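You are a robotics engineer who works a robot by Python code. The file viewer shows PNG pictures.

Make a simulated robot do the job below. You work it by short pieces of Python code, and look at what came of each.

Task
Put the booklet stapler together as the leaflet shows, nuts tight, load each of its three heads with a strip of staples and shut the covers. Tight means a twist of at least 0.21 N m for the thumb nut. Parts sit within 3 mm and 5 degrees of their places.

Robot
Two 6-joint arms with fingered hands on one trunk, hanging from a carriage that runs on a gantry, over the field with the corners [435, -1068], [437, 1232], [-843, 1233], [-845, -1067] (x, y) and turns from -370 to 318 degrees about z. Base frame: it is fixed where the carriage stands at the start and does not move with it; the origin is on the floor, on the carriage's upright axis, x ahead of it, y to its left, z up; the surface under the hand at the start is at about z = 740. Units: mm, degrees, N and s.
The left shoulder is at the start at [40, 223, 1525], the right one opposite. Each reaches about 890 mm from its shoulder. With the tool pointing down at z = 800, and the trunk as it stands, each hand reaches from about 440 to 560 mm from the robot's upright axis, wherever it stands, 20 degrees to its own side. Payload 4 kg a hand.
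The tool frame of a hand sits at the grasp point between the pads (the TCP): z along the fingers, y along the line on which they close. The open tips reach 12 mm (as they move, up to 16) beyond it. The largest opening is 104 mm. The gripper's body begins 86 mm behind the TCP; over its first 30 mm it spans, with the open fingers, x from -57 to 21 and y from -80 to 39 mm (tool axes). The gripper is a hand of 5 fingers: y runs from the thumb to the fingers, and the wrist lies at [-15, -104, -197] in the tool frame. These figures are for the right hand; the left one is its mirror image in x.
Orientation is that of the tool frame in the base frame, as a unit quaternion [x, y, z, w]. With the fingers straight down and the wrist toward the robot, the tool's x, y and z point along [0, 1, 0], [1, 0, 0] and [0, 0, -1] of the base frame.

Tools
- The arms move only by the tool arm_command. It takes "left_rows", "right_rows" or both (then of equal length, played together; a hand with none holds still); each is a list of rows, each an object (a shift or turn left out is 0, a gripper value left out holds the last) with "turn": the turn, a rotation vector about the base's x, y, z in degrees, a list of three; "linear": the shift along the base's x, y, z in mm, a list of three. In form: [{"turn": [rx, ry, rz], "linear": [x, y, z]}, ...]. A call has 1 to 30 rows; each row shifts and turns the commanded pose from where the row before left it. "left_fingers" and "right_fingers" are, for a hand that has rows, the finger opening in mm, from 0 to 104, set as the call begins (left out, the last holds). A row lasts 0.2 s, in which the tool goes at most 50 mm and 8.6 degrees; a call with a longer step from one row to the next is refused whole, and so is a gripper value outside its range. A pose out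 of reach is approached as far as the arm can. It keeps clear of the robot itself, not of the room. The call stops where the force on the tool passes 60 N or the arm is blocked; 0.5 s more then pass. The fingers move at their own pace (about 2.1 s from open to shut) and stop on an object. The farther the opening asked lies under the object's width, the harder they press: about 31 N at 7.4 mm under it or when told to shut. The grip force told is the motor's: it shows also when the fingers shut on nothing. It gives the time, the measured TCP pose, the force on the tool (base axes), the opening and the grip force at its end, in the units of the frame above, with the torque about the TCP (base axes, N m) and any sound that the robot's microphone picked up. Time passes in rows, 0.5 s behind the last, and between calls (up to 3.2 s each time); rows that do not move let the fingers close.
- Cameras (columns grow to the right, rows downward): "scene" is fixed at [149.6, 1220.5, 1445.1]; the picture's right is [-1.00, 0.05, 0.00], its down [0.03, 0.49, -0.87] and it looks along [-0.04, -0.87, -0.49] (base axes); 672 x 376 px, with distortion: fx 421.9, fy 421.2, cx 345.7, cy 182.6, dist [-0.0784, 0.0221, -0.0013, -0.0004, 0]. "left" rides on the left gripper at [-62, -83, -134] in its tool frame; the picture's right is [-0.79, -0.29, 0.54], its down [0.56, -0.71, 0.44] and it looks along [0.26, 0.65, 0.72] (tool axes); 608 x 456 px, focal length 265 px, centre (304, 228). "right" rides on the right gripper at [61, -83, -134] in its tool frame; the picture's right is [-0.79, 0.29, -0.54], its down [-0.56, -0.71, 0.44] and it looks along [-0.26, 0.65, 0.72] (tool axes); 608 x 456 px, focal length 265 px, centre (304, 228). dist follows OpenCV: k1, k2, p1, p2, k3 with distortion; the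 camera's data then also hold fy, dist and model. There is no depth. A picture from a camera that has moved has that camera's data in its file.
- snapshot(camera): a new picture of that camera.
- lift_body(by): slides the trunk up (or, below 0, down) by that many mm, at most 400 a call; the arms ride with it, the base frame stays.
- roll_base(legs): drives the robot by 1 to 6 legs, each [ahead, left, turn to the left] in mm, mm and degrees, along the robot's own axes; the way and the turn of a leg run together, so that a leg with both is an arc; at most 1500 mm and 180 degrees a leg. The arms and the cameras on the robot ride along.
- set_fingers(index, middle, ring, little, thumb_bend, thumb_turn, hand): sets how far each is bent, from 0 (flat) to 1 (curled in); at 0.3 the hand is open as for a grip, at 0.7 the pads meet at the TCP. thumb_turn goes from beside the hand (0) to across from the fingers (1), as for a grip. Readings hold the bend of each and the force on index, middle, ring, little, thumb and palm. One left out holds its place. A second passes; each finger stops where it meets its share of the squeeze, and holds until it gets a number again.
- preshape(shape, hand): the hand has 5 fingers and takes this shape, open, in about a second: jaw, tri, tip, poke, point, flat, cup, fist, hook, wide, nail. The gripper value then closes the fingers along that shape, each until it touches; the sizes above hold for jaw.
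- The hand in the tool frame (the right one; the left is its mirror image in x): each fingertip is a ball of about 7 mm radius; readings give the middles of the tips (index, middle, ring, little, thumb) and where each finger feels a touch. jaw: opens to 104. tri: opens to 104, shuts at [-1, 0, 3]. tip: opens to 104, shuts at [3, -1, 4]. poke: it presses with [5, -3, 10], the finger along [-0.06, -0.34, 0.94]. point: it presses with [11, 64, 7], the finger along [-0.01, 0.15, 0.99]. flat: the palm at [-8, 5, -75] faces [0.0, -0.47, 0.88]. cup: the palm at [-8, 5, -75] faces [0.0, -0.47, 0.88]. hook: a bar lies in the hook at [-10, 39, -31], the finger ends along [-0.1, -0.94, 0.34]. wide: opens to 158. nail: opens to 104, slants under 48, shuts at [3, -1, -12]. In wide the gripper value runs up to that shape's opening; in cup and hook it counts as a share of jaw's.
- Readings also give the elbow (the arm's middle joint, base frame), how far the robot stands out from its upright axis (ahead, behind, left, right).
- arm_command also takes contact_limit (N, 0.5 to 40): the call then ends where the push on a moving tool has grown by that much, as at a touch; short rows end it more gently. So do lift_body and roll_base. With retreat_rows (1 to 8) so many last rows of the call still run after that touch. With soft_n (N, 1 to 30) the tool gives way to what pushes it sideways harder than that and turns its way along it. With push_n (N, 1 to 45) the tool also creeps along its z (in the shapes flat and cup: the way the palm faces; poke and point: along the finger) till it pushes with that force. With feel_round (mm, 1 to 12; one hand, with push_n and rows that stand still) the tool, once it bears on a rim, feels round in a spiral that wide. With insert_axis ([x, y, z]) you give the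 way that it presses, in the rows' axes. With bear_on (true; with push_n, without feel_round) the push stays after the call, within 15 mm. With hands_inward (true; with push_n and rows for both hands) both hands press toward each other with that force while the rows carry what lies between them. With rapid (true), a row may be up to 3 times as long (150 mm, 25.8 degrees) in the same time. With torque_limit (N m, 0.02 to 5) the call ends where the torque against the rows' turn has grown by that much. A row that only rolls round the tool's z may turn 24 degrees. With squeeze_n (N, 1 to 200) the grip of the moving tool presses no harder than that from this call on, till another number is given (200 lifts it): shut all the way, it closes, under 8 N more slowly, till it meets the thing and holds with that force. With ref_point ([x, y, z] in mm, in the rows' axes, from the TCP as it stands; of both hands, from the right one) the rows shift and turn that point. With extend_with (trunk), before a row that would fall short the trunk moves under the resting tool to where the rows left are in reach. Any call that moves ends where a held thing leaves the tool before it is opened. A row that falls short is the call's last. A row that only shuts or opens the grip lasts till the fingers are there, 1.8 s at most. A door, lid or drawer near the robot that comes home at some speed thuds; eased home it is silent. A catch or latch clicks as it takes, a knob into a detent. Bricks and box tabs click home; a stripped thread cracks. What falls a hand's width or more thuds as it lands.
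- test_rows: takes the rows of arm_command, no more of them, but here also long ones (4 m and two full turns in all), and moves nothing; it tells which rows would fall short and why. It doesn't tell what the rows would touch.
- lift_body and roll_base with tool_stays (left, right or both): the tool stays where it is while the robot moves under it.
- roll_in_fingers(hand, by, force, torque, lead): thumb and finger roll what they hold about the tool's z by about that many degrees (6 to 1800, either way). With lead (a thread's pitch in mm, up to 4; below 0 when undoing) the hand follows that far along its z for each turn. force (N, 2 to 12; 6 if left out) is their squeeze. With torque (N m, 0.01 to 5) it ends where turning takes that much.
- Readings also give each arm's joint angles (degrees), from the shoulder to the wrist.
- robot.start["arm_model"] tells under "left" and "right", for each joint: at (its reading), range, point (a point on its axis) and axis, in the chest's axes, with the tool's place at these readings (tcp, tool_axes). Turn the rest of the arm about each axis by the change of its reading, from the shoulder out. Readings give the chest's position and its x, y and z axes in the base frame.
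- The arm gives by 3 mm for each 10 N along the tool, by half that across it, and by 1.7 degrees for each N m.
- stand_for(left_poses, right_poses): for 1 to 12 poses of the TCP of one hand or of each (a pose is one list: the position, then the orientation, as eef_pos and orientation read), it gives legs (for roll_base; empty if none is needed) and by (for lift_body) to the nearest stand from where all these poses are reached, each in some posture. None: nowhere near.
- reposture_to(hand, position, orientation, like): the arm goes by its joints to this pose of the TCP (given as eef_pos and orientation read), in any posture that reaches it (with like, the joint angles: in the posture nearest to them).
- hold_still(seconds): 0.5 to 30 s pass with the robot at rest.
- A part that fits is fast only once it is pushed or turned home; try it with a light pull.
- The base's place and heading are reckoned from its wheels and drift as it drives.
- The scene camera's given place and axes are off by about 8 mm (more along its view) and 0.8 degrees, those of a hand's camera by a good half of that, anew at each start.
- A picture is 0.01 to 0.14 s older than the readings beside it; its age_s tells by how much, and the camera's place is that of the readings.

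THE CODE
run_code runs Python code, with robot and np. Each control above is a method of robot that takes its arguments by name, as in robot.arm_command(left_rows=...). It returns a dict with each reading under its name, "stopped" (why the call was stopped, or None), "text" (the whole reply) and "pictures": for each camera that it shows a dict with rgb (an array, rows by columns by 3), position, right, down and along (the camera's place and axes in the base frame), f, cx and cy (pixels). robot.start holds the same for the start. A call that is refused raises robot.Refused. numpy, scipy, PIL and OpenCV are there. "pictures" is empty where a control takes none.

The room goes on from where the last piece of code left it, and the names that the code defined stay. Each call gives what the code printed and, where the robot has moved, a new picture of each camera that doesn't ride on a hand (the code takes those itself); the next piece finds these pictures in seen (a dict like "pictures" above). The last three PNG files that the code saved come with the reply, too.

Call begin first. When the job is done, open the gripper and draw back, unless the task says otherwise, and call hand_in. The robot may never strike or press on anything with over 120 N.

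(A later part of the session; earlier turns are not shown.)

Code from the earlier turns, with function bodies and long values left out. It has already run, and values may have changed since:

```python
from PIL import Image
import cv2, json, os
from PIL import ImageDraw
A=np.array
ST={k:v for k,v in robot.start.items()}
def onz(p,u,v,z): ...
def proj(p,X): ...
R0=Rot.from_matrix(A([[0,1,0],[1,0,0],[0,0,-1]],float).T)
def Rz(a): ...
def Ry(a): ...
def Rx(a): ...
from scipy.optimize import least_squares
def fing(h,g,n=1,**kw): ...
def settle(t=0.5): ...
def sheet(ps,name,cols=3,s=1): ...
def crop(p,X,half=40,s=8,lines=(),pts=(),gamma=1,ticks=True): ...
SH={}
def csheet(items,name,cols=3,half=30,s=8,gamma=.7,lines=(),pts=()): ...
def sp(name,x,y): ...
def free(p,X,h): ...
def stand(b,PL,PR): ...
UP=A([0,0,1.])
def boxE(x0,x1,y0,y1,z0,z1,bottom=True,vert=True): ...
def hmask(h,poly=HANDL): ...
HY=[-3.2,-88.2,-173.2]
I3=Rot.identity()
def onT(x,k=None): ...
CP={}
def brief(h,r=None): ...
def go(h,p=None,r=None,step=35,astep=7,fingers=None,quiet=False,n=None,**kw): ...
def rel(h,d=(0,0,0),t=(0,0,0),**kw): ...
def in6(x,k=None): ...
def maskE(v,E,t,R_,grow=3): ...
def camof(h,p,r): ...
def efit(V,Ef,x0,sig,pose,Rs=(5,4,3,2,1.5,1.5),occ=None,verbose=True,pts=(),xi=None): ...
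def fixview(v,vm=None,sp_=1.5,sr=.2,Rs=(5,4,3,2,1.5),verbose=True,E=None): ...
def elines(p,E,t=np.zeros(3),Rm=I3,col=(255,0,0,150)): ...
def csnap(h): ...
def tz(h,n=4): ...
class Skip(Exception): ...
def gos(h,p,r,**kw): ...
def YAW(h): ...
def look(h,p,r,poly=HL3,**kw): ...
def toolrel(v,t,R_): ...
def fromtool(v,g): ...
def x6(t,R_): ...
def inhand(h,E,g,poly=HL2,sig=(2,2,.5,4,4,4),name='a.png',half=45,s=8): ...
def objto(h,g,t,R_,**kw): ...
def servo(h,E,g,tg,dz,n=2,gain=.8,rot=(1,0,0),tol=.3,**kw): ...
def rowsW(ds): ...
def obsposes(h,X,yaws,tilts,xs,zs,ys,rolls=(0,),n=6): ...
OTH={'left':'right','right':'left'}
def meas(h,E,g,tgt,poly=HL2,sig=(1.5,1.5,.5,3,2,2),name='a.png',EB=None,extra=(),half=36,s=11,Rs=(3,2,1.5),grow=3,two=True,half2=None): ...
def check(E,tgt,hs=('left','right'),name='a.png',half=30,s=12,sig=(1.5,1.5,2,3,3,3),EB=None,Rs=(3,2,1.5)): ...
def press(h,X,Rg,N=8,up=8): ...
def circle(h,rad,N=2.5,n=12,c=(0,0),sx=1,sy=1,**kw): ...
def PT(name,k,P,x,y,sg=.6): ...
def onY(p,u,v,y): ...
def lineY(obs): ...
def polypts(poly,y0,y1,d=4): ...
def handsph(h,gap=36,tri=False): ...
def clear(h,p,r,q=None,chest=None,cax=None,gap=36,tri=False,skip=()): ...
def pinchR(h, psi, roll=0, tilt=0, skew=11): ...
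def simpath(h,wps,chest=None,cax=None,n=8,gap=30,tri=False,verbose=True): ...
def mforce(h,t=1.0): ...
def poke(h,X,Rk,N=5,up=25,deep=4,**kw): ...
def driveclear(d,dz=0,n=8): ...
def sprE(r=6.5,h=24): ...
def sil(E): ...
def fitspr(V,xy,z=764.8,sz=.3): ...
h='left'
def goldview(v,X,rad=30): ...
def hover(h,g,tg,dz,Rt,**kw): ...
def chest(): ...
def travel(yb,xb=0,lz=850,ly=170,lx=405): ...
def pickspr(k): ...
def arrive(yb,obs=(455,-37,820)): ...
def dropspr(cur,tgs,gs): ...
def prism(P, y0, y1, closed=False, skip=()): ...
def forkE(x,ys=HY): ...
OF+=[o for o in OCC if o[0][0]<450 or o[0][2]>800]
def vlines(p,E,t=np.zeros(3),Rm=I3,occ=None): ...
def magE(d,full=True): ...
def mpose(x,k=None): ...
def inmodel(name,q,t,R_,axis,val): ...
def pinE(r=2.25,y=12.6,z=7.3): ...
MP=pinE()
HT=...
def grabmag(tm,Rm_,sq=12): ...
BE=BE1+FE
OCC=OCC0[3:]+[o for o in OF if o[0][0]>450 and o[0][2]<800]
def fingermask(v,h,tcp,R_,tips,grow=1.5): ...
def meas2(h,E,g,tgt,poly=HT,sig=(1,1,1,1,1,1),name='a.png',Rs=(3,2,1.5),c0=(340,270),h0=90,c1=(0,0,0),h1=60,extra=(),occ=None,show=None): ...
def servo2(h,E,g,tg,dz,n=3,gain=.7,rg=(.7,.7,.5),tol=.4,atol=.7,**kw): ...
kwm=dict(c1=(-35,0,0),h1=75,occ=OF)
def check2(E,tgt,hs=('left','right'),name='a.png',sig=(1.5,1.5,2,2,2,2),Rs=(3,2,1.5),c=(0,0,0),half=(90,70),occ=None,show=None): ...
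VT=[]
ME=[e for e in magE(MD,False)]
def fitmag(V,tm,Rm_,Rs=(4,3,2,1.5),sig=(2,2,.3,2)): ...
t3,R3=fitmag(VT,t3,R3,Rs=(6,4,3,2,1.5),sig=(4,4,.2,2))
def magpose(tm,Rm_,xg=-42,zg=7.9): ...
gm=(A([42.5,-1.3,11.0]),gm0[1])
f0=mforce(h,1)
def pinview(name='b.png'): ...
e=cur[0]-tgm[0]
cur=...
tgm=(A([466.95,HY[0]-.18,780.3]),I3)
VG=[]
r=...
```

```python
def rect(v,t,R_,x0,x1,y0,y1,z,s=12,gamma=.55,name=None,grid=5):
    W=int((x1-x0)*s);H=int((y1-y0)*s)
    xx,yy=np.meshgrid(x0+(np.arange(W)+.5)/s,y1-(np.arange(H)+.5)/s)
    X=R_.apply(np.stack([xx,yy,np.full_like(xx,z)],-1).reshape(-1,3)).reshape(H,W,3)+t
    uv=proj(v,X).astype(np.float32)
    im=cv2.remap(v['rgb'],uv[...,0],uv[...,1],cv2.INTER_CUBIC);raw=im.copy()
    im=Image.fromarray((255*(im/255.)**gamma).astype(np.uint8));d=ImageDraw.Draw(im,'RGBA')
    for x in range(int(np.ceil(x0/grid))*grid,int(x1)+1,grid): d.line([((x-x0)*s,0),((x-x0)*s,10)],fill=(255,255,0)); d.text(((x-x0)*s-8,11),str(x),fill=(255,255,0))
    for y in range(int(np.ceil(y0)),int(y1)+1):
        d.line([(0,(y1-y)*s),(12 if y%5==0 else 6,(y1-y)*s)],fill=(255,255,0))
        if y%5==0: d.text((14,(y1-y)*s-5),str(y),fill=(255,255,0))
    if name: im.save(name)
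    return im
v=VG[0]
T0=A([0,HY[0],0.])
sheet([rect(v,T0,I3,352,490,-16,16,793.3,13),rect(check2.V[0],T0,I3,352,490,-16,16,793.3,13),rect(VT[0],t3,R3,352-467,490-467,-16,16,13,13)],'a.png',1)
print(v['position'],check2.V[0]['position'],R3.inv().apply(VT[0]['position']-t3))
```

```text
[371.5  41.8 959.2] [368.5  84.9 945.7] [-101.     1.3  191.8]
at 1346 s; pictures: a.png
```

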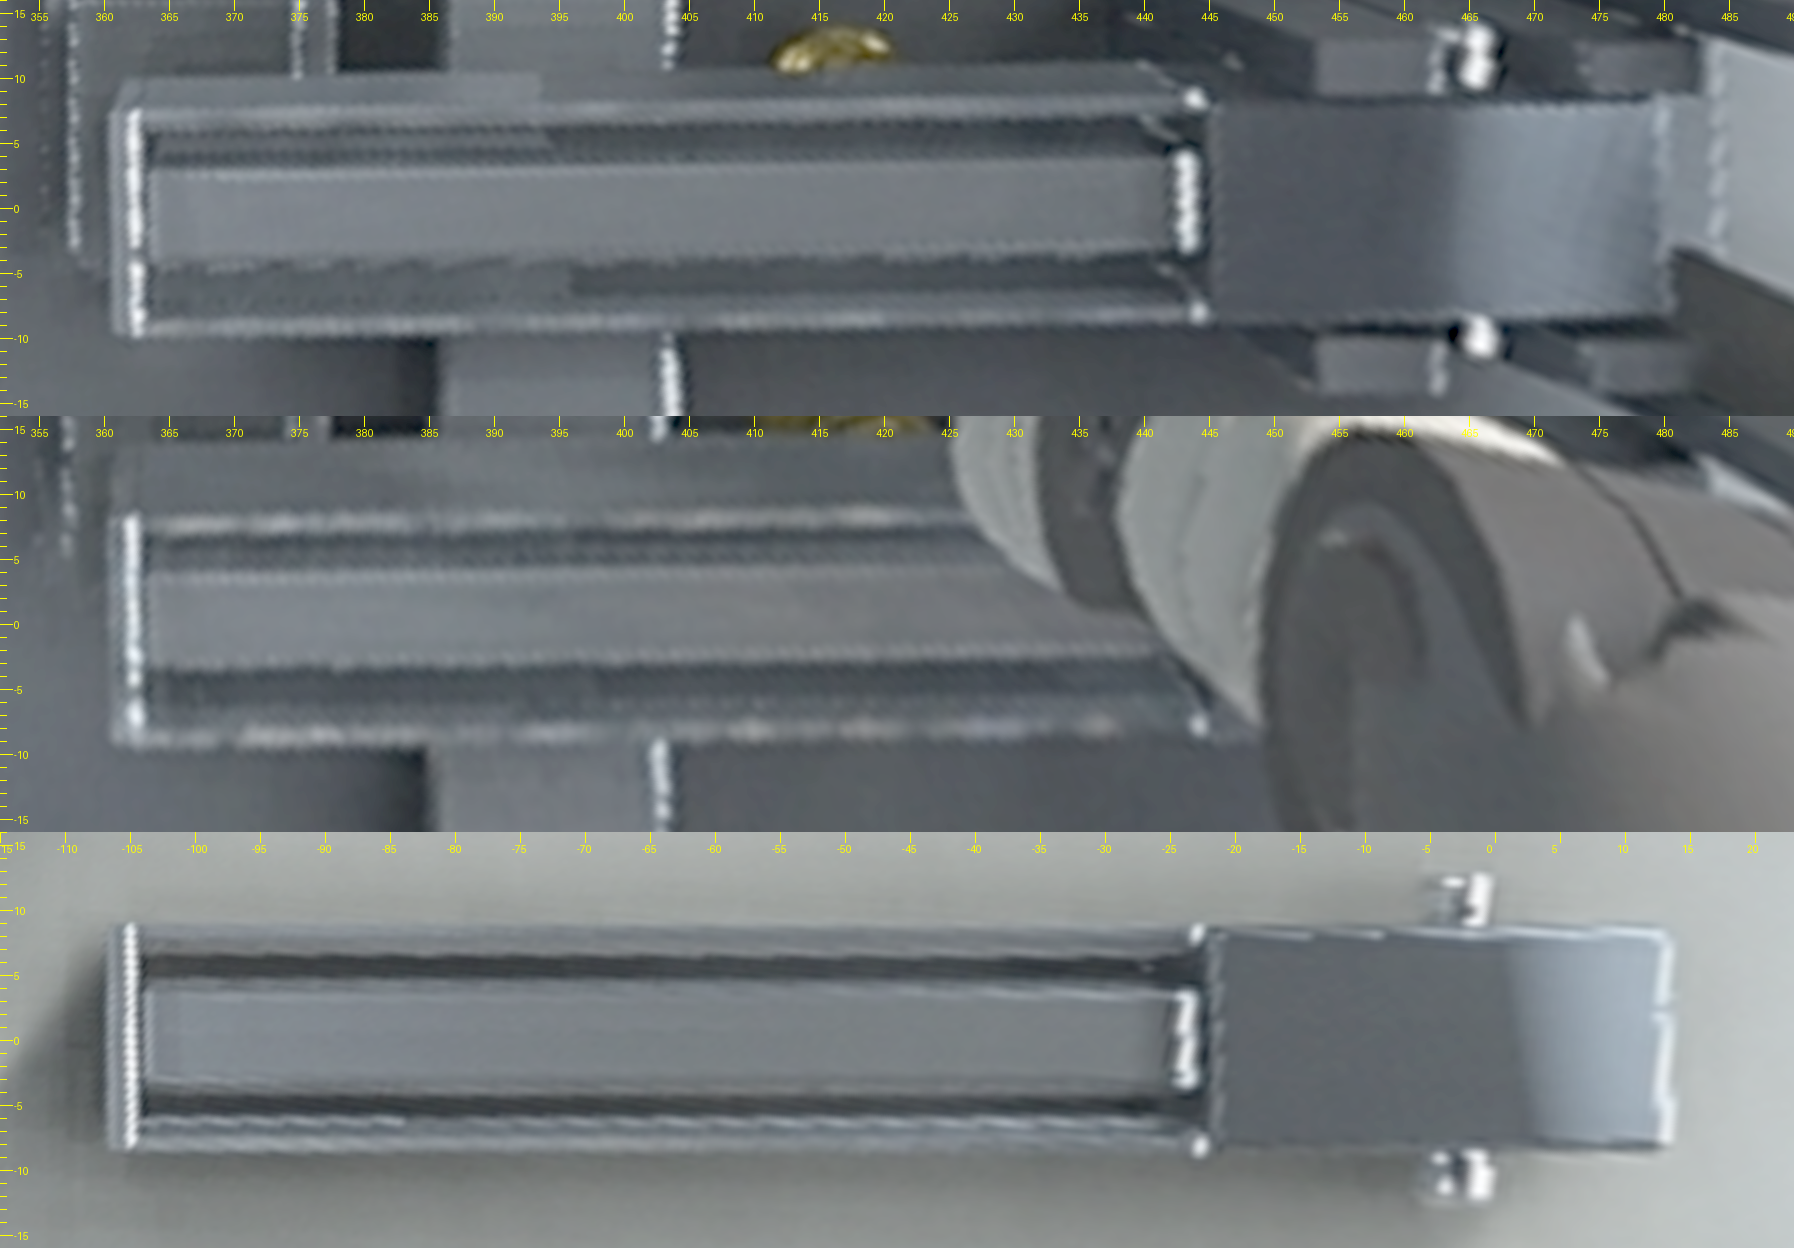

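```python
c3=onz(VT[0],545/1.5,433/1.5,752);print(c3)
csheet([(v,c3-[0,0,5]) for v in (VT[0],VT[1])],'a.png',2,half=50,s=9,gamma=.7)
```

```text
[ 344.2 -512.7  752. ]
at 1346 s; pictures: a.png
```

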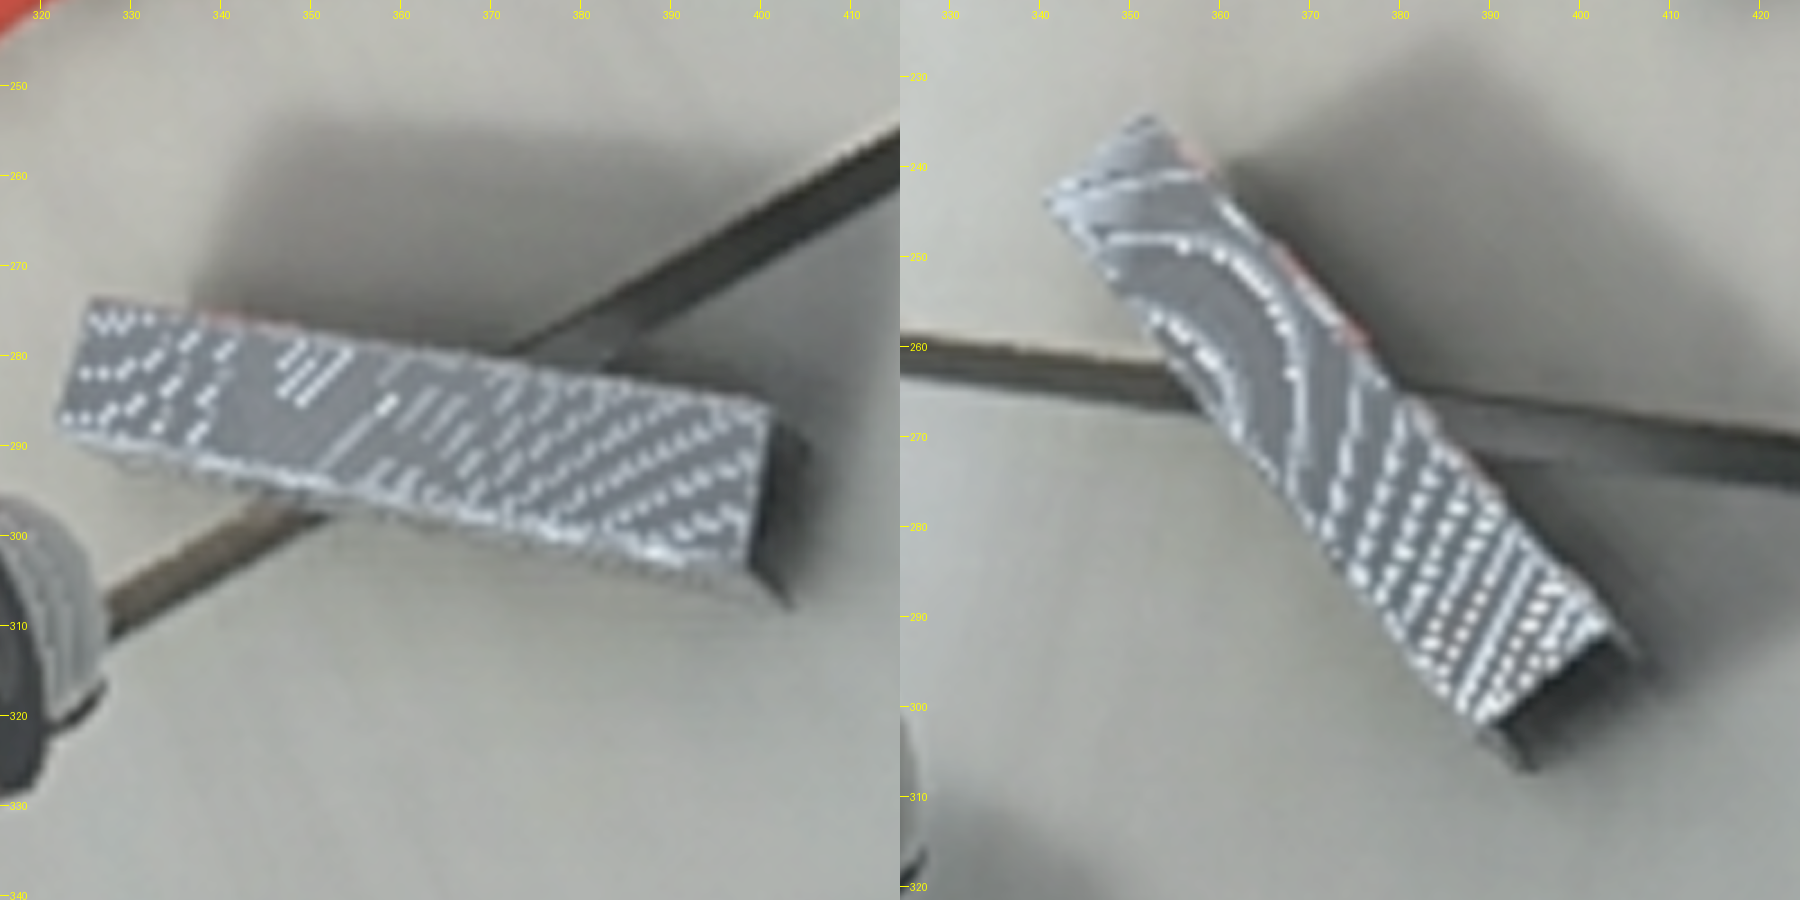

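```python
n='a.png'
cor={0:[((90,296),(1,-1,1)),((55,432),(1,1,1)),((772,403),(-1,-1,1)),((748,568),(-1,1,1)),((796,610),(-1,1,0)),((812,450),(-1,-1,0))],
     1:[((1152,113),(1,-1,1)),((1040,203),(1,1,1)),((1608,622),(-1,-1,1)),((1480,728),(-1,1,1)),((1532,775),(-1,1,0)),((1650,678),(-1,-1,0))]}
def rs(x):
    o=[]
    for k,L_ in cor.items():
        for q,sg_ in L_:
            p,u,v_=sp(n,*q);X=Rz(x[2]).apply([sg_[0]*x[3]/2,sg_[1]*x[4]/2,sg_[2]*x[5]])+[x[0],x[1],740.7]+(x[6:9] if k else -x[6:9])
            o+=list(proj(p,X)-[u,v_])
    return np.r_[o,x[6:9]/.4]
s=least_squares(rs,[344,-512,-50,60,12.7,13,0,0,0]);print(np.round(s.x,2),np.round(s.fun,1),np.round(np.sqrt(np.diag(np.linalg.inv(s.jac.T@s.jac)))*.5,2))
```

```text
[ 346.9 -515.   -39.8   59.7   12.1   13.2    0.2   -0.     0. ] [ 0.   0.3 -0.1 -0.1 -0.1  0.1 -0.5 -0.1 -0.3 -0.3  0.7  0.2 -0.5 -0.1  0.6  0.1 -0.   0.2 -0.4  0.5 -0.1 -0.1  0.7 -0.6  0.4 -0.   0.1] [0.2 0.2 0.2 0.4 0.2 0.6 0.1 0.1 0.2]
at 1346 s; pictures: none, as the robot has not moved
```

```python
SD=(59.8,12.1,13.2)
STE=boxE(-SD[0]/2,SD[0]/2,-SD[1]/2,SD[1]/2,0,SD[2])
STE=[e for e in STE if not(e[0][2]==0 and e[1][2]==0 and e[0][0]==e[1][0])]
STt=[e for e in STE if not(e[0][2]==0 and e[1][2]==0)]
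ts3,Rs3=A([346.9,-515,740.7]),Rz(-39.8)
def strpose(t,R_,xg=0,dz=3.3,flip=False):
    Rg=R_*Rz(90 if flip else -90)*R0;return t+R_.apply([xg,0,SD[2]-dz])-Rg.apply(A([1.,-0.8,3.7])),Rg
pg,Rg=strpose(ts3,Rs3)
for b in [(-60,-700,1325,0),(-60,-800,1325,0),(-100,-760,1325,0),(-60,-760,1360,0),(-60,-560,1325,-20),(-80,-520,1325,-25),(-80,-560,1325,-15)]:
    stand(b,[('g',pg,Rg),('up',pg+[0,0,60],Rg)],[])
pg,Rg=strpose(ts3,Rs3,flip=True)
for b in [(0,-900,1325,0),(-60,-900,1325,0),(50,-940,1325,0)]:
    stand(b,[('g',pg,Rg),('up',pg+[0,0,60],Rg)],[])
```

```text
(-60, -700, 1325, 0) g:2(-3) up:X31 
(-60, -800, 1325, 0) g:1(9) up:X26 
(-100, -760, 1325, 0) g:5(4) up:X23 
(-60, -760, 1360, 0) g:8(4) up:X12 
(-60, -560, 1325, -20) g:8(0) up:11(15) 
(-80, -520, 1325, -25) g:11(1) up:3(2) 
(-80, -560, 1325, -15) g:8(-4) up:8(9) 
(0, -900, 1325, 0) g:30(7) up:31(8) 
(-60, -900, 1325, 0) g:29(6) up:30(7) 
(50, -940, 1325, 0) g:39(16) up:27(20)
at 1346 s; pictures: none, as the robot has not moved
```

```python
fing(h,24,3,quiet=True)
travel(-900,xb=0)
pg,Rg=strpose(ts3,Rs3,flip=True)
b=chest()
wp=[(A([400,b[1]+300,860.]),Rz(-40)*R0),(A([360,-530,850.]),Rz(10)*R0),(pg+[0,0,55],Rg)]
w=simpath(h,wp,gap=24,tri=True);assert w[:,0].max()<1
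for p,r in wp: gos(h,p,r,quiet=True)
settle();va=csnap(h);va['mask']=hmask(h,HT)
v=look(h,pg+[0,0,20],Rg,poly=HT,step=10)
def fitstr(V,t,R_,Rs=(4,3,2,1.5),sig=(2,2,.3,2),E=None):
    x=efit(V,STt if E is None else E,[*t,R_.as_euler('ZYX',degrees=True)[0]],sig,onT,Rs=Rs);return onT(x)
t,R_=fitstr([v,va],ts3,Rs3,Rs=(7,5,4,3,2,1.5),sig=(4,4,.2,3))
sheet([crop(w,t+[0,0,7],60,7,elines(w,STE,t,R_),gamma=.6) for w in (v,va)],'a.png',2)
```

```text
{'left': {'covers': 58, 'forks': 58, 'leaf': 201, 'wall': 347, 'nuts': 56, 'plate': 71, 'table': 110}, 'right': {'covers': 101, 'forks': 94, 'leaf': 345, 'wall': 355, 'nuts': 76, 'plate': 90, 'table': 122}}
base [-11.0, -892.9, -1.0] [-15.2, -893.3, 1324.6] None L [ 400.2 -725.9  849. ] R [ 403.3 -951.7  872.3]
[ 400.  -595.6  860. ] [ -9.5  27.1   0.  118.1  43.9 -72.1 -26.4] e 0 margin 11 q2 5 q6 72 jump 7 clear 110.0
[ 360. -530.  850.] [-22.7  23.6   0.  121.8   6.3 -63.   26.3] e 0 margin 22 q2 24 q6 62 jump 7 clear 110.0
[ 348.2 -515.   809.3] [-17.2   7.9   0.  110.1 -23.4 -71.6  58.4] e 0 margin 23 q2 8 q6 64 jump 4 clear 69.0
fit [349.79, -515.74, 740.71, -37.52] sd [0.2, 0.2, 0.2, 0.55] n 95 / 101 med 0.4
at 1363 s; pictures: scene, a.png
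```

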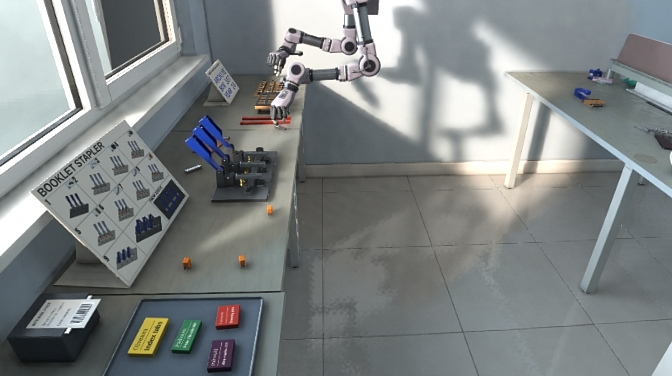

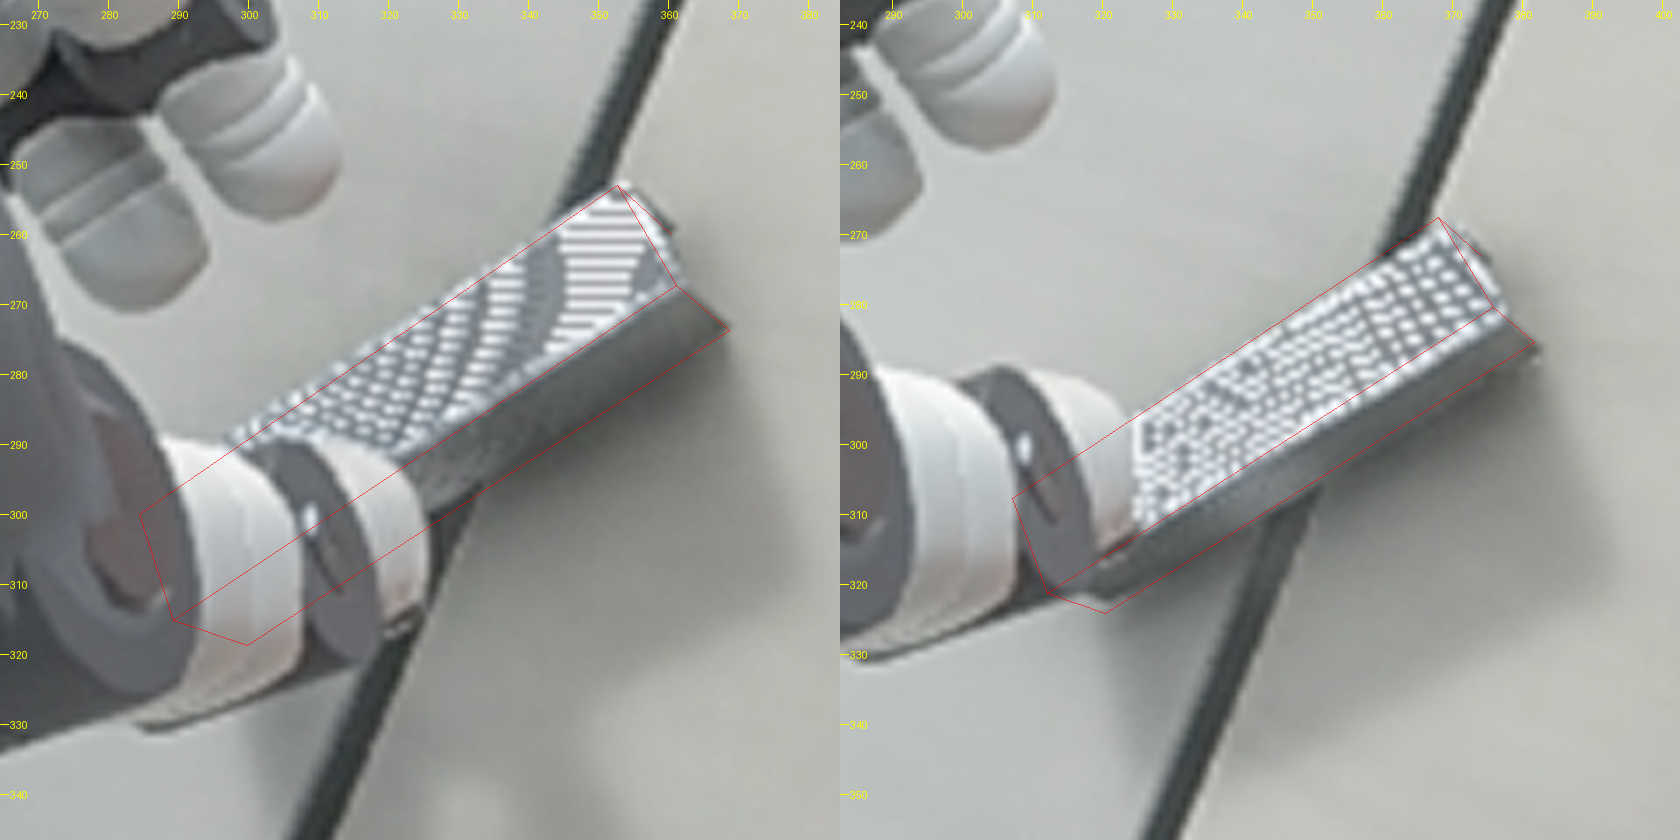

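```python
def cornerfit(name,cor,t,R_,sig=(3,3,.2,3,.01,.01),dims=SD,z0=0):
    def rs(x):
        tt,RR_=in6(x);o=[]
        for q,sg_ in cor:
            p,u,v_=sp(name,*q);X=RR_.apply([sg_[0]*dims[0]/2,sg_[1]*dims[1]/2,z0+sg_[2]*dims[2]])+tt
            o+=list((proj(p,X)-[u,v_])/.5)
        return np.r_[o,(x-x0)/A(sig)]
    x0=x6(t,R_);s=least_squares(rs,x0);print('corner fit',np.round(s.x,2),np.round(s.fun[:-6]*.5,1));return in6(s.x)
def sheet2(items,name,cols=2):
    SH[name]=([(p,im.info['o']) for p,im in items],cols,items[0][1].width);sheet([im for p,im in items],name,cols)
SH['a.png']=([(w,crop(w,t+[0,0,7],60,7).info['o']) for w in (v,va)],2,840)
t,R_=cornerfit('a.png',[((625,180),(1,1,1)),((688,283),(1,-1,1)),((732,328),(1,-1,0)),((676,232),(1,1,0)),((1448,222),(1,1,1)),((1508,312),(1,-1,1)),((1543,350),(1,-1,0)),((1102,598),(-1,-1,0))],t,Rz(-39.8),sig=(3,3,.2,1,.01,.01))
def grabstr(t,R_,flip=False,sq=7,dz=3.3):
    pg,Rg=strpose(t,R_,flip=flip,dz=dz)
    gos(h,pg+[0,0,14],Rg,step=8,quiet=True)
    f0=mforce(h,.6)
    r=go(h,pg,Rg,step=2.5,contact_limit=3,quiet=True)
    if r['stopped']: brief(h,r);raise Skip('touched on the way down')
    settle();v0=csnap(h);print('tcp err',v0['tcp']-pg)
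    fing(h,0,9,squeeze_n=5,quiet=True);fing(h,0,4,squeeze_n=sq)
    settle();v=csnap(h);v['mask']=hmask(h,HT)
    print(ST['left_fingertips'],ST['left_touch'])
    g1=toolrel(v,t,R_*Rz(180 if flip else 0))
    rel(h,(0,0,20),step=4,quiet=True);print('weight',mforce(h,1)-f0,ST['left_touch'])
    v2=csnap(h);v2['mask']=hmask(h,HT)
    print(g1[0])
    sheet2([(w,crop(w,(320,265),45,10,elines(w,STE,*fromtool(w,g1)),gamma=.6)) for w in(v,v2)],'a.png')
    return g1,v,v2
g1,v,v2=grabstr(t,R_,flip=True)
```

```text
corner fit [ 350.7 -515.8  740.8  -39.6    0.     0. ] [ 0.5  0.6 -0.6  0.5  0.6  0.6  0.8  0.2 -0.  -0.8 -1.2 -0.5 -0.3 -0.9  0.3  0.1]
tcp err [ 0.2 -0.2  0.3]
l p=[ 351.5 -514.9  755. ] ZYX=[50.1  0.1 -0. ] F=[-1.  -0.2  0.3] T=[0.03, 0.01, 0.03] gap=4.5 gf=7.5 ff=[5.4, 3.2, 0.0, 0.0, 8.6, 0.0]
[[-6.1, 8.7, 5.4], [10.0, 10.1, 3.8], [27.2, -3.9, -64.8], [43.0, -7.7, -70.7], [-0.5, -13.9, 2.5]] [[-6.4, 3.5, 5.2], [10.5, 5.7, 4.1], None, None, [0.3, -8.6, 2.4]]
weight [-0.2 -0.4  0.6] [[-6.6, 3.3, 5.4], [9.4, 4.9, 4.3], None, None, [-0.6, -8.3, 3.6]]
[ 0.9 -0.9 14.4]
at 1372 s; pictures: scene, a.png
```

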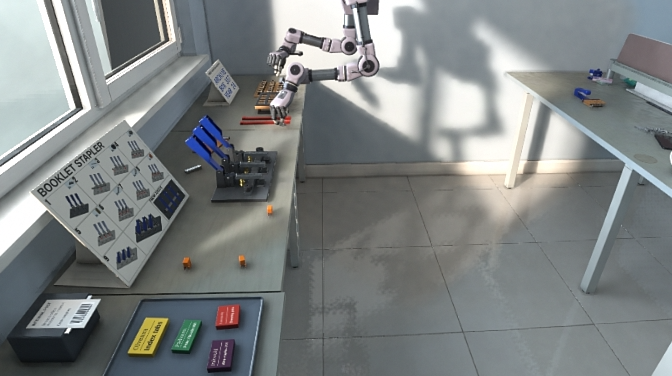

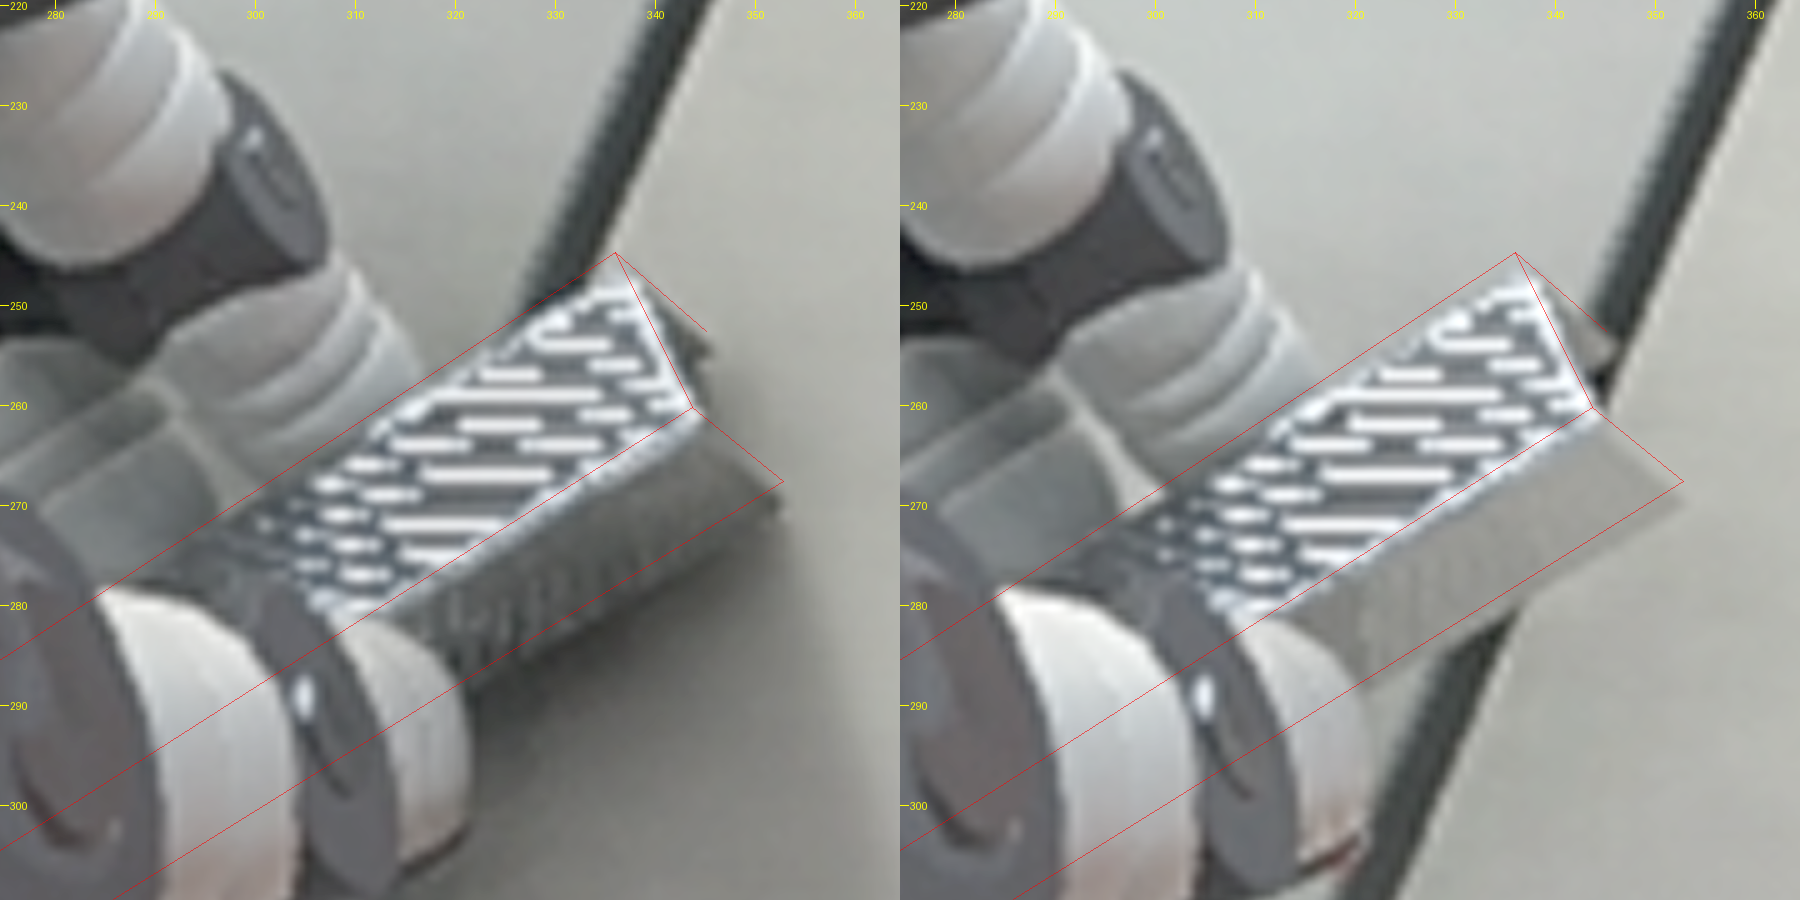

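```python
def cornerfit(name,cor,t,R_,sig=(3,3,.2,3,.01,.01),dims=SD,z0=0):
    # None in a sign = free along that axis (a point on an edge)
    nf=sum(1 for q,sg_ in cor if None in sg_)
    def rs(x):
        tt,RR_=in6(x);o=[];j=6
        for q,sg_ in cor:
            if None in sg_: sg_=[x[j] if a is None else a for a in sg_];j+=1
            p,u,v_=sp(name,*q);X=RR_.apply([sg_[0]*dims[0]/2,sg_[1]*dims[1]/2,z0+sg_[2]*dims[2]])+tt
            o+=list((proj(p,X)-[u,v_])/.5)
        d=x[:6]-x0
        return np.r_[o,d/A(sig)]
    x0=x6(t,R_);s=least_squares(rs,np.r_[x0,np.zeros(nf)]);print('corner fit',np.round(s.x[:6]-x0,2),np.round(s.fun[:-6]*.5,1));return in6(s.x)
t,R_=cornerfit('a.png',[((1516,260),(-1,-1,1)),((1603,420),(-1,1,1)),((1685,503),(-1,1,0)),((1617,352),(-1,-1,0)),((1365,690),(None,1,0)),((1290,612),(None,1,1)),((1290,402),(None,-1,1))],*fromtool(v2,g1),sig=(2,2,.4,2,.3,.3))
gst=toolrel(v2,t,R_);print(gst[0],(gst[1].inv()*R0.inv()).as_euler('ZYX',degrees=True))
RS_=gst[1].inv()
p=CP[h][0];b=chest()
gos(h,(p[0],p[1],850),CP[h][1],step=15,quiet=True)
wp=[(A([360,-530,850.]),Rz(10)*R0),(A([400,b[1]+300,850.]),Rz(-40)*R0),(A([b[0]+405,b[1]+190,850.]),RS_)]
w=simpath(h,wp,gap=10,tri=True);assert w[:,0].max()<1
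for p,r in wp: gos(h,p,r,quiet=True)
arrive(-345,obs=(440,-35,820))
```

```text
corner fit [-0.4 -0.3  0.1 -1.2 -0.1  0.1] [ 0.6  0.5 -0.7  0.3  0.3 -0.6 -0.3 -0.8 -0.  -0.1 -0.1 -0.2  0.5  0.7]
[ 1.  -1.3 14.3] [-89.    0.   -0.2]
[ 360. -530.  850.] [-22.7  23.6   0.  121.8   6.3 -63.   26.3] e 0 margin 22 q2 10 q6 63 jump 4 clear 110.0
[ 400.  -595.8  850. ] [ -9.6  26.    0.  116.6  43.4 -71.2 -27.9] e 0 margin 22 q2 24 q6 62 jump 7 clear 110.0
[ 396.1 -705.8  850. ] [   6.1    6.     0.   107.5   45.2 -106.3  -72.2] e 0 margin 9 q2 6 q6 75 jump 6 clear 110.0
{'left': {'covers': 57, 'forks': 61, 'leaf': 267, 'wall': 355, 'nuts': 57, 'plate': 71, 'table': 110}, 'right': {'covers': 211, 'forks': 205, 'leaf': 467, 'wall': 360, 'nuts': 165, 'plate': 167, 'table': 123}}
base [7.0, -339.0, -0.9] [4.7, -335.1, 1325.5] None L [ 412.1 -168.3  848. ] R [ 415.3 -392.9  875.3]
fit [-0.43, 0.51, 0.48, -0.0] sd [0.09, 0.07, 0.06, 0.01] n 596 / 730 med 0.5
TW [-1.5 -0.7  0.6] 0.11
[ 440.  -369.4  820. ] [ -1.1  -4.8   0.   96.3  64.4 -72.5 -78.3] e 0 margin 18 q2 -5 q6 72 jump 2 clear 67.0
at 1386 s; pictures: scene
```

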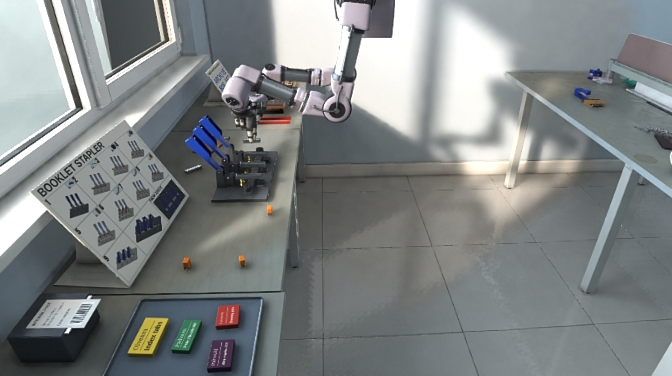

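```python
def chanE():
    E=[]
    for s in(-1,1):
        E.append((A([-102,s*3.9,11.2]),A([-26,s*3.9,11.2]),UP,A([0,s,0.]),1))
    return E
CE=chanE()
MEw=boxE(-106.5,12.5,-8.5,8.5,0,13)
MPOSE={}
def seemag(i,Rh,name='a.png'):
    v=look(h,(418,HY[i]-40,832),Rh,poly=HT,step=12)
    v=maskE(v,STE,*fromtool(v,gst),3)
    vf=fixview(v,Rs=(4,3,2,1.5))
    x=efit([vf],CE,[466.95,HY[i]-.2,780.3,0],[.01,.6,.01,1],onT,Rs=(2.5,2,1.5))
    t,R_=onT(x);print('front y',(t+R_.apply([-104,0,0]))[1]-HY[i])
    rect(vf,t,R_,-115,25,-16,16,13,13,name=name)
    return (t,R_),vf
MPOSE[2],vf=seemag(2,RS_)
```

```text
fix left [0.48, 0.02, 0.2, -0.12, -0.02, -0.14] at mid [ 0.6 -0.5  0.1] n 205 med 0.26
fit [466.95, -173.26, 780.3, 0.21] sd [0.01, 0.22, 0.01, 0.2] n 90 / 90 med 0.46
front y -0.44525355908362485
at 1387 s; pictures: scene, a.png
```

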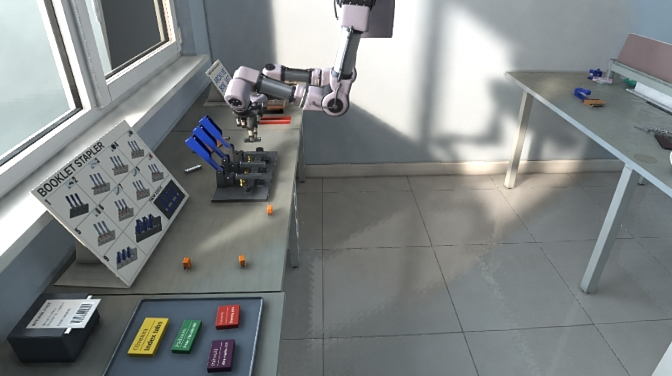

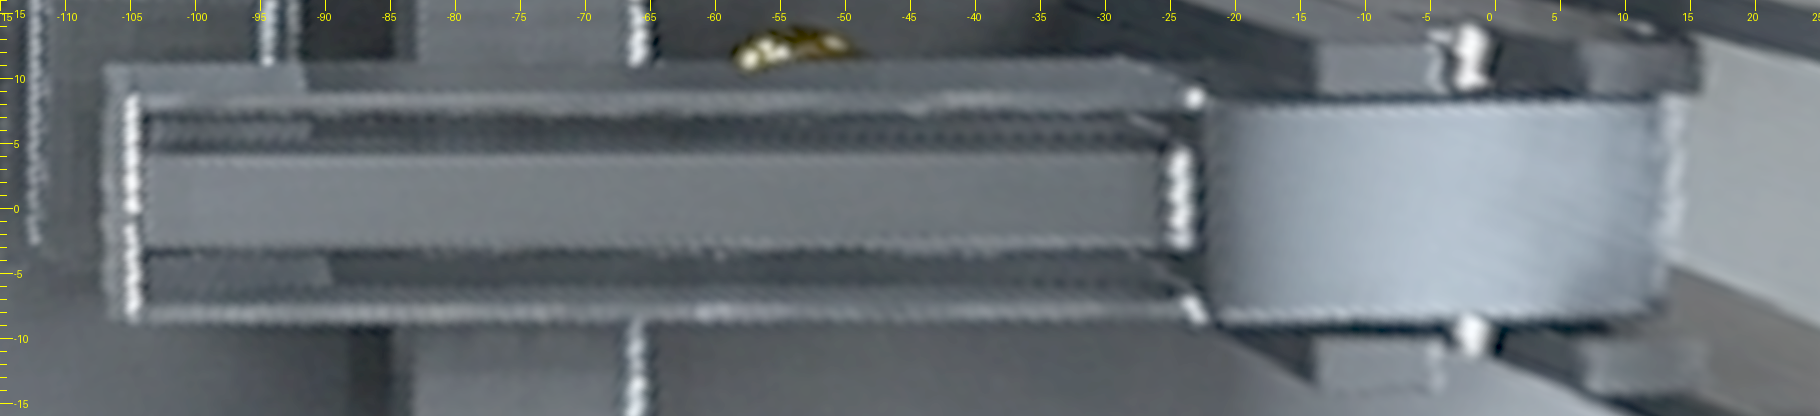

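```python
def strtarget(i):
    t,R_=MPOSE[i];return t+R_.apply([-104+29.9+1.3,0.1,1.9]),R_
def magLM(i,rail=True):
    t,R_=MPOSE[i];E=(CE if rail else [])+[e for e in MEw if e[0][2]==0 and e[1][2]==0 and e[0][1]==e[1][1]]
    return [(R_.apply(e[0])+t,R_.apply(e[1])+t,R_.apply(e[2]),R_.apply(e[3]))+tuple(e[4:]) for e in E]
def hoverview(h,E,g,tg,i,c0=(322,268),h0=45,c1=(0,0,3),h1=45,name='a.png',poly=HT):
    settle();v=csnap(h);v['mask']=hmask(h,poly);t,R_=fromtool(v,g)
    EB=BE+magLM(i)
    vf=fixview(v,maskE(v,E,t,R_,3),Rs=(4,3,2,1.5),verbose=False,E=EB)
    o=csnap(OTH[h]);t,R_=fromtool(vf,g);om=fingermask(o,h,vf['tcp'],vf['R'],ST[h+'_fingertips'],1)
    of=fixview(o,maskE(om,E,t,R_,2),Rs=(3,2,1.5),verbose=False)
    print('  err',np.round(t-tg[0],2).tolist(),np.round((R_*tg[1].inv()).as_euler('ZYX',degrees=True),1),'fix',vf['fix'],of['fix'])
    ln=lambda w:elines(w,E,t,R_)+elines(w,MEw+CE,*MPOSE[i],col=(0,255,255,110))
    if name: sheet2([(vf,crop(vf,c0,h0,450//h0,ln(vf),gamma=.6)),(of,crop(of,t+c1,h1,450//h1,ln(of),gamma=.7))],name)
    return (t,R_),vf,of
tgt=strtarget(2);print(tgt[0])
objto(h,gst,tgt[0]+[0,0,30],tgt[1],step=10,quiet=True)
objto(h,gst,tgt[0]+[0,0,15.5],tgt[1],step=4,quiet=True)
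cur,vf,of=hoverview(h,STE,gst,tgt,2)
```

```text
[ 394.2 -173.4  782.2]
  err [-0.0, -0.74, 15.34] [0.2 0.2 0.1] fix [ 1.1  0.2 -0.5] [ 0.9 -1.6 -0.8]
at 1391 s; pictures: scene, a.png
```

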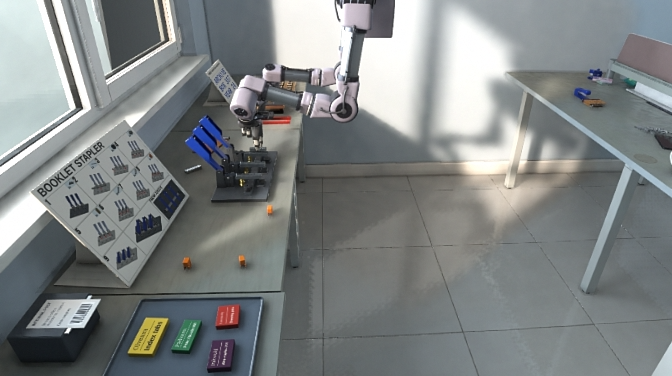

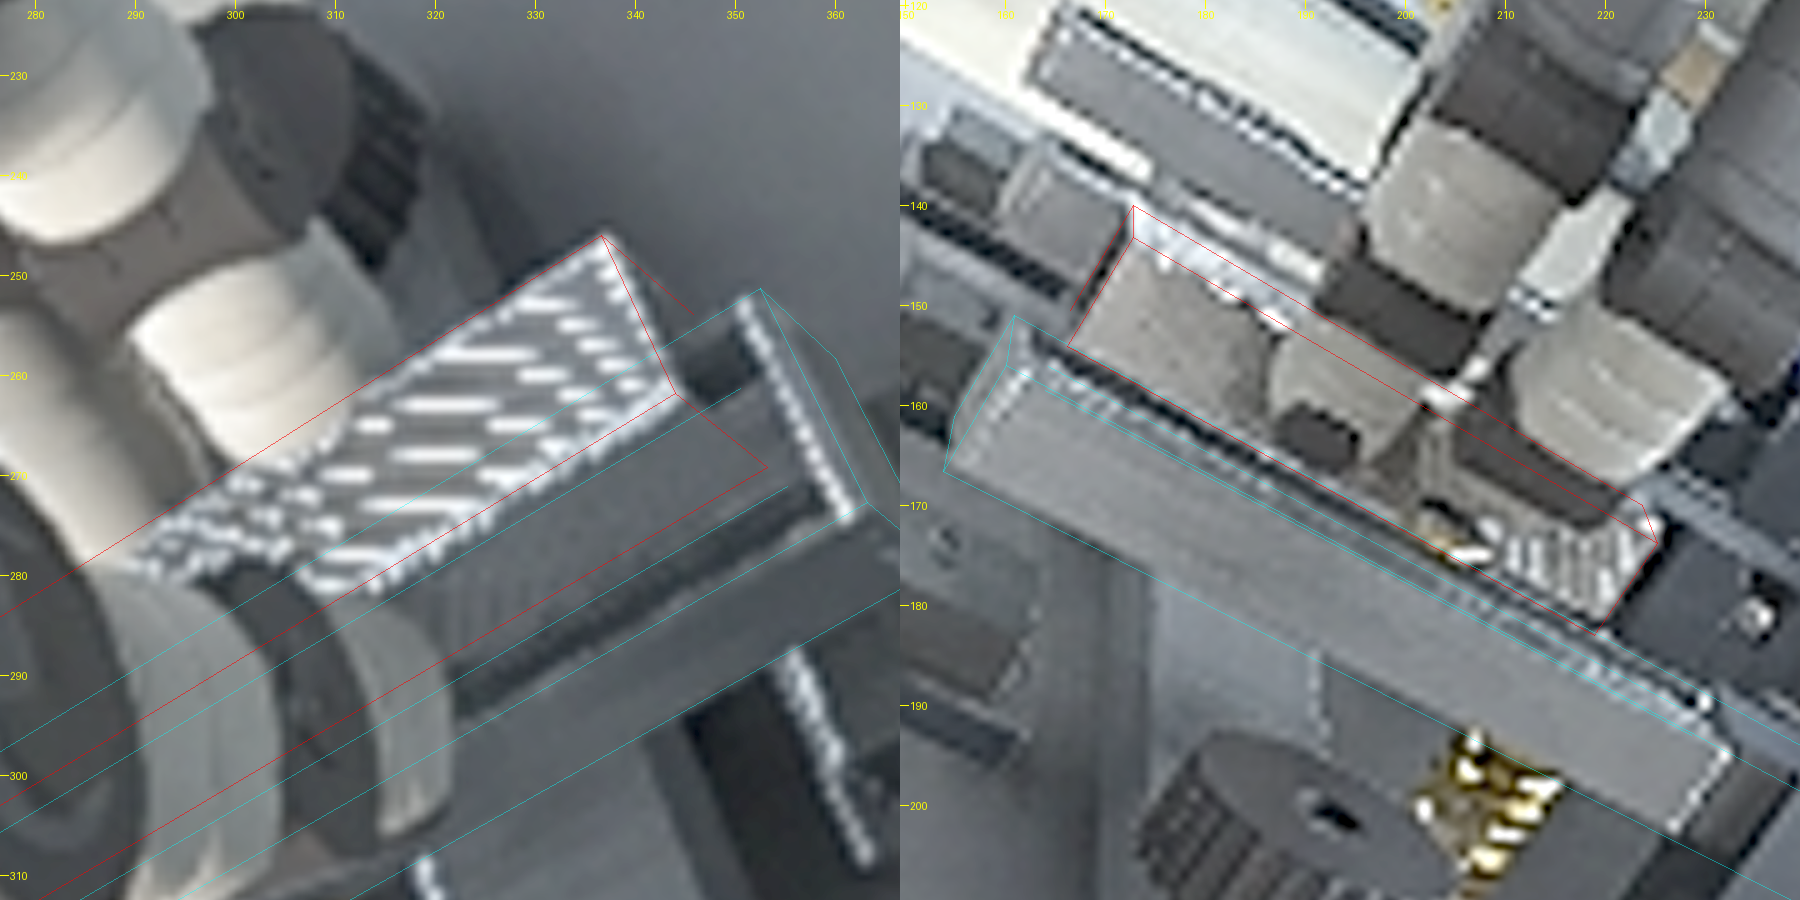

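```python
rel(h,(0,0.6,-2.5),step=1,quiet=True)
cur,vf,of=hoverview(h,STE,gst,tgt,2,name=None)
e=cur[0]-tgt[0]
f0=mforce(h,.8)
r=rel(h,(-e[0]*.6,-e[1]*.6,8.6-e[2]),step=.7,contact_limit=1.5)
print(mforce(h,.8)-f0)
cur,vf,of=hoverview(h,STE,gst,tgt,2)
```

```text
err [-0.42, 0.74, 12.98] [0.2 0.2 0. ] fix [ 0.9  1.1 -0.5] [ 0.8 -1.4 -0.7]
l p=[ 393.2 -175.9  805.4] ZYX=[-88.7   0.   -0.2] F=[-0.4  0.6 -0.8] T=[-0.02, -0.01, 0.01] gap=4.0 gf=7.2 ff=[4.6, 3.2, 0.0, 0.1, 7.8, 0.1]
[-0.5 -0.2  0. ]
  err [-0.48, -0.25, 8.43] [0.2 0.2 0.1] fix [ 1.2 -0.4  0.4] [ 0.8 -1.9 -0.5]
at 1396 s; pictures: scene, a.png
```

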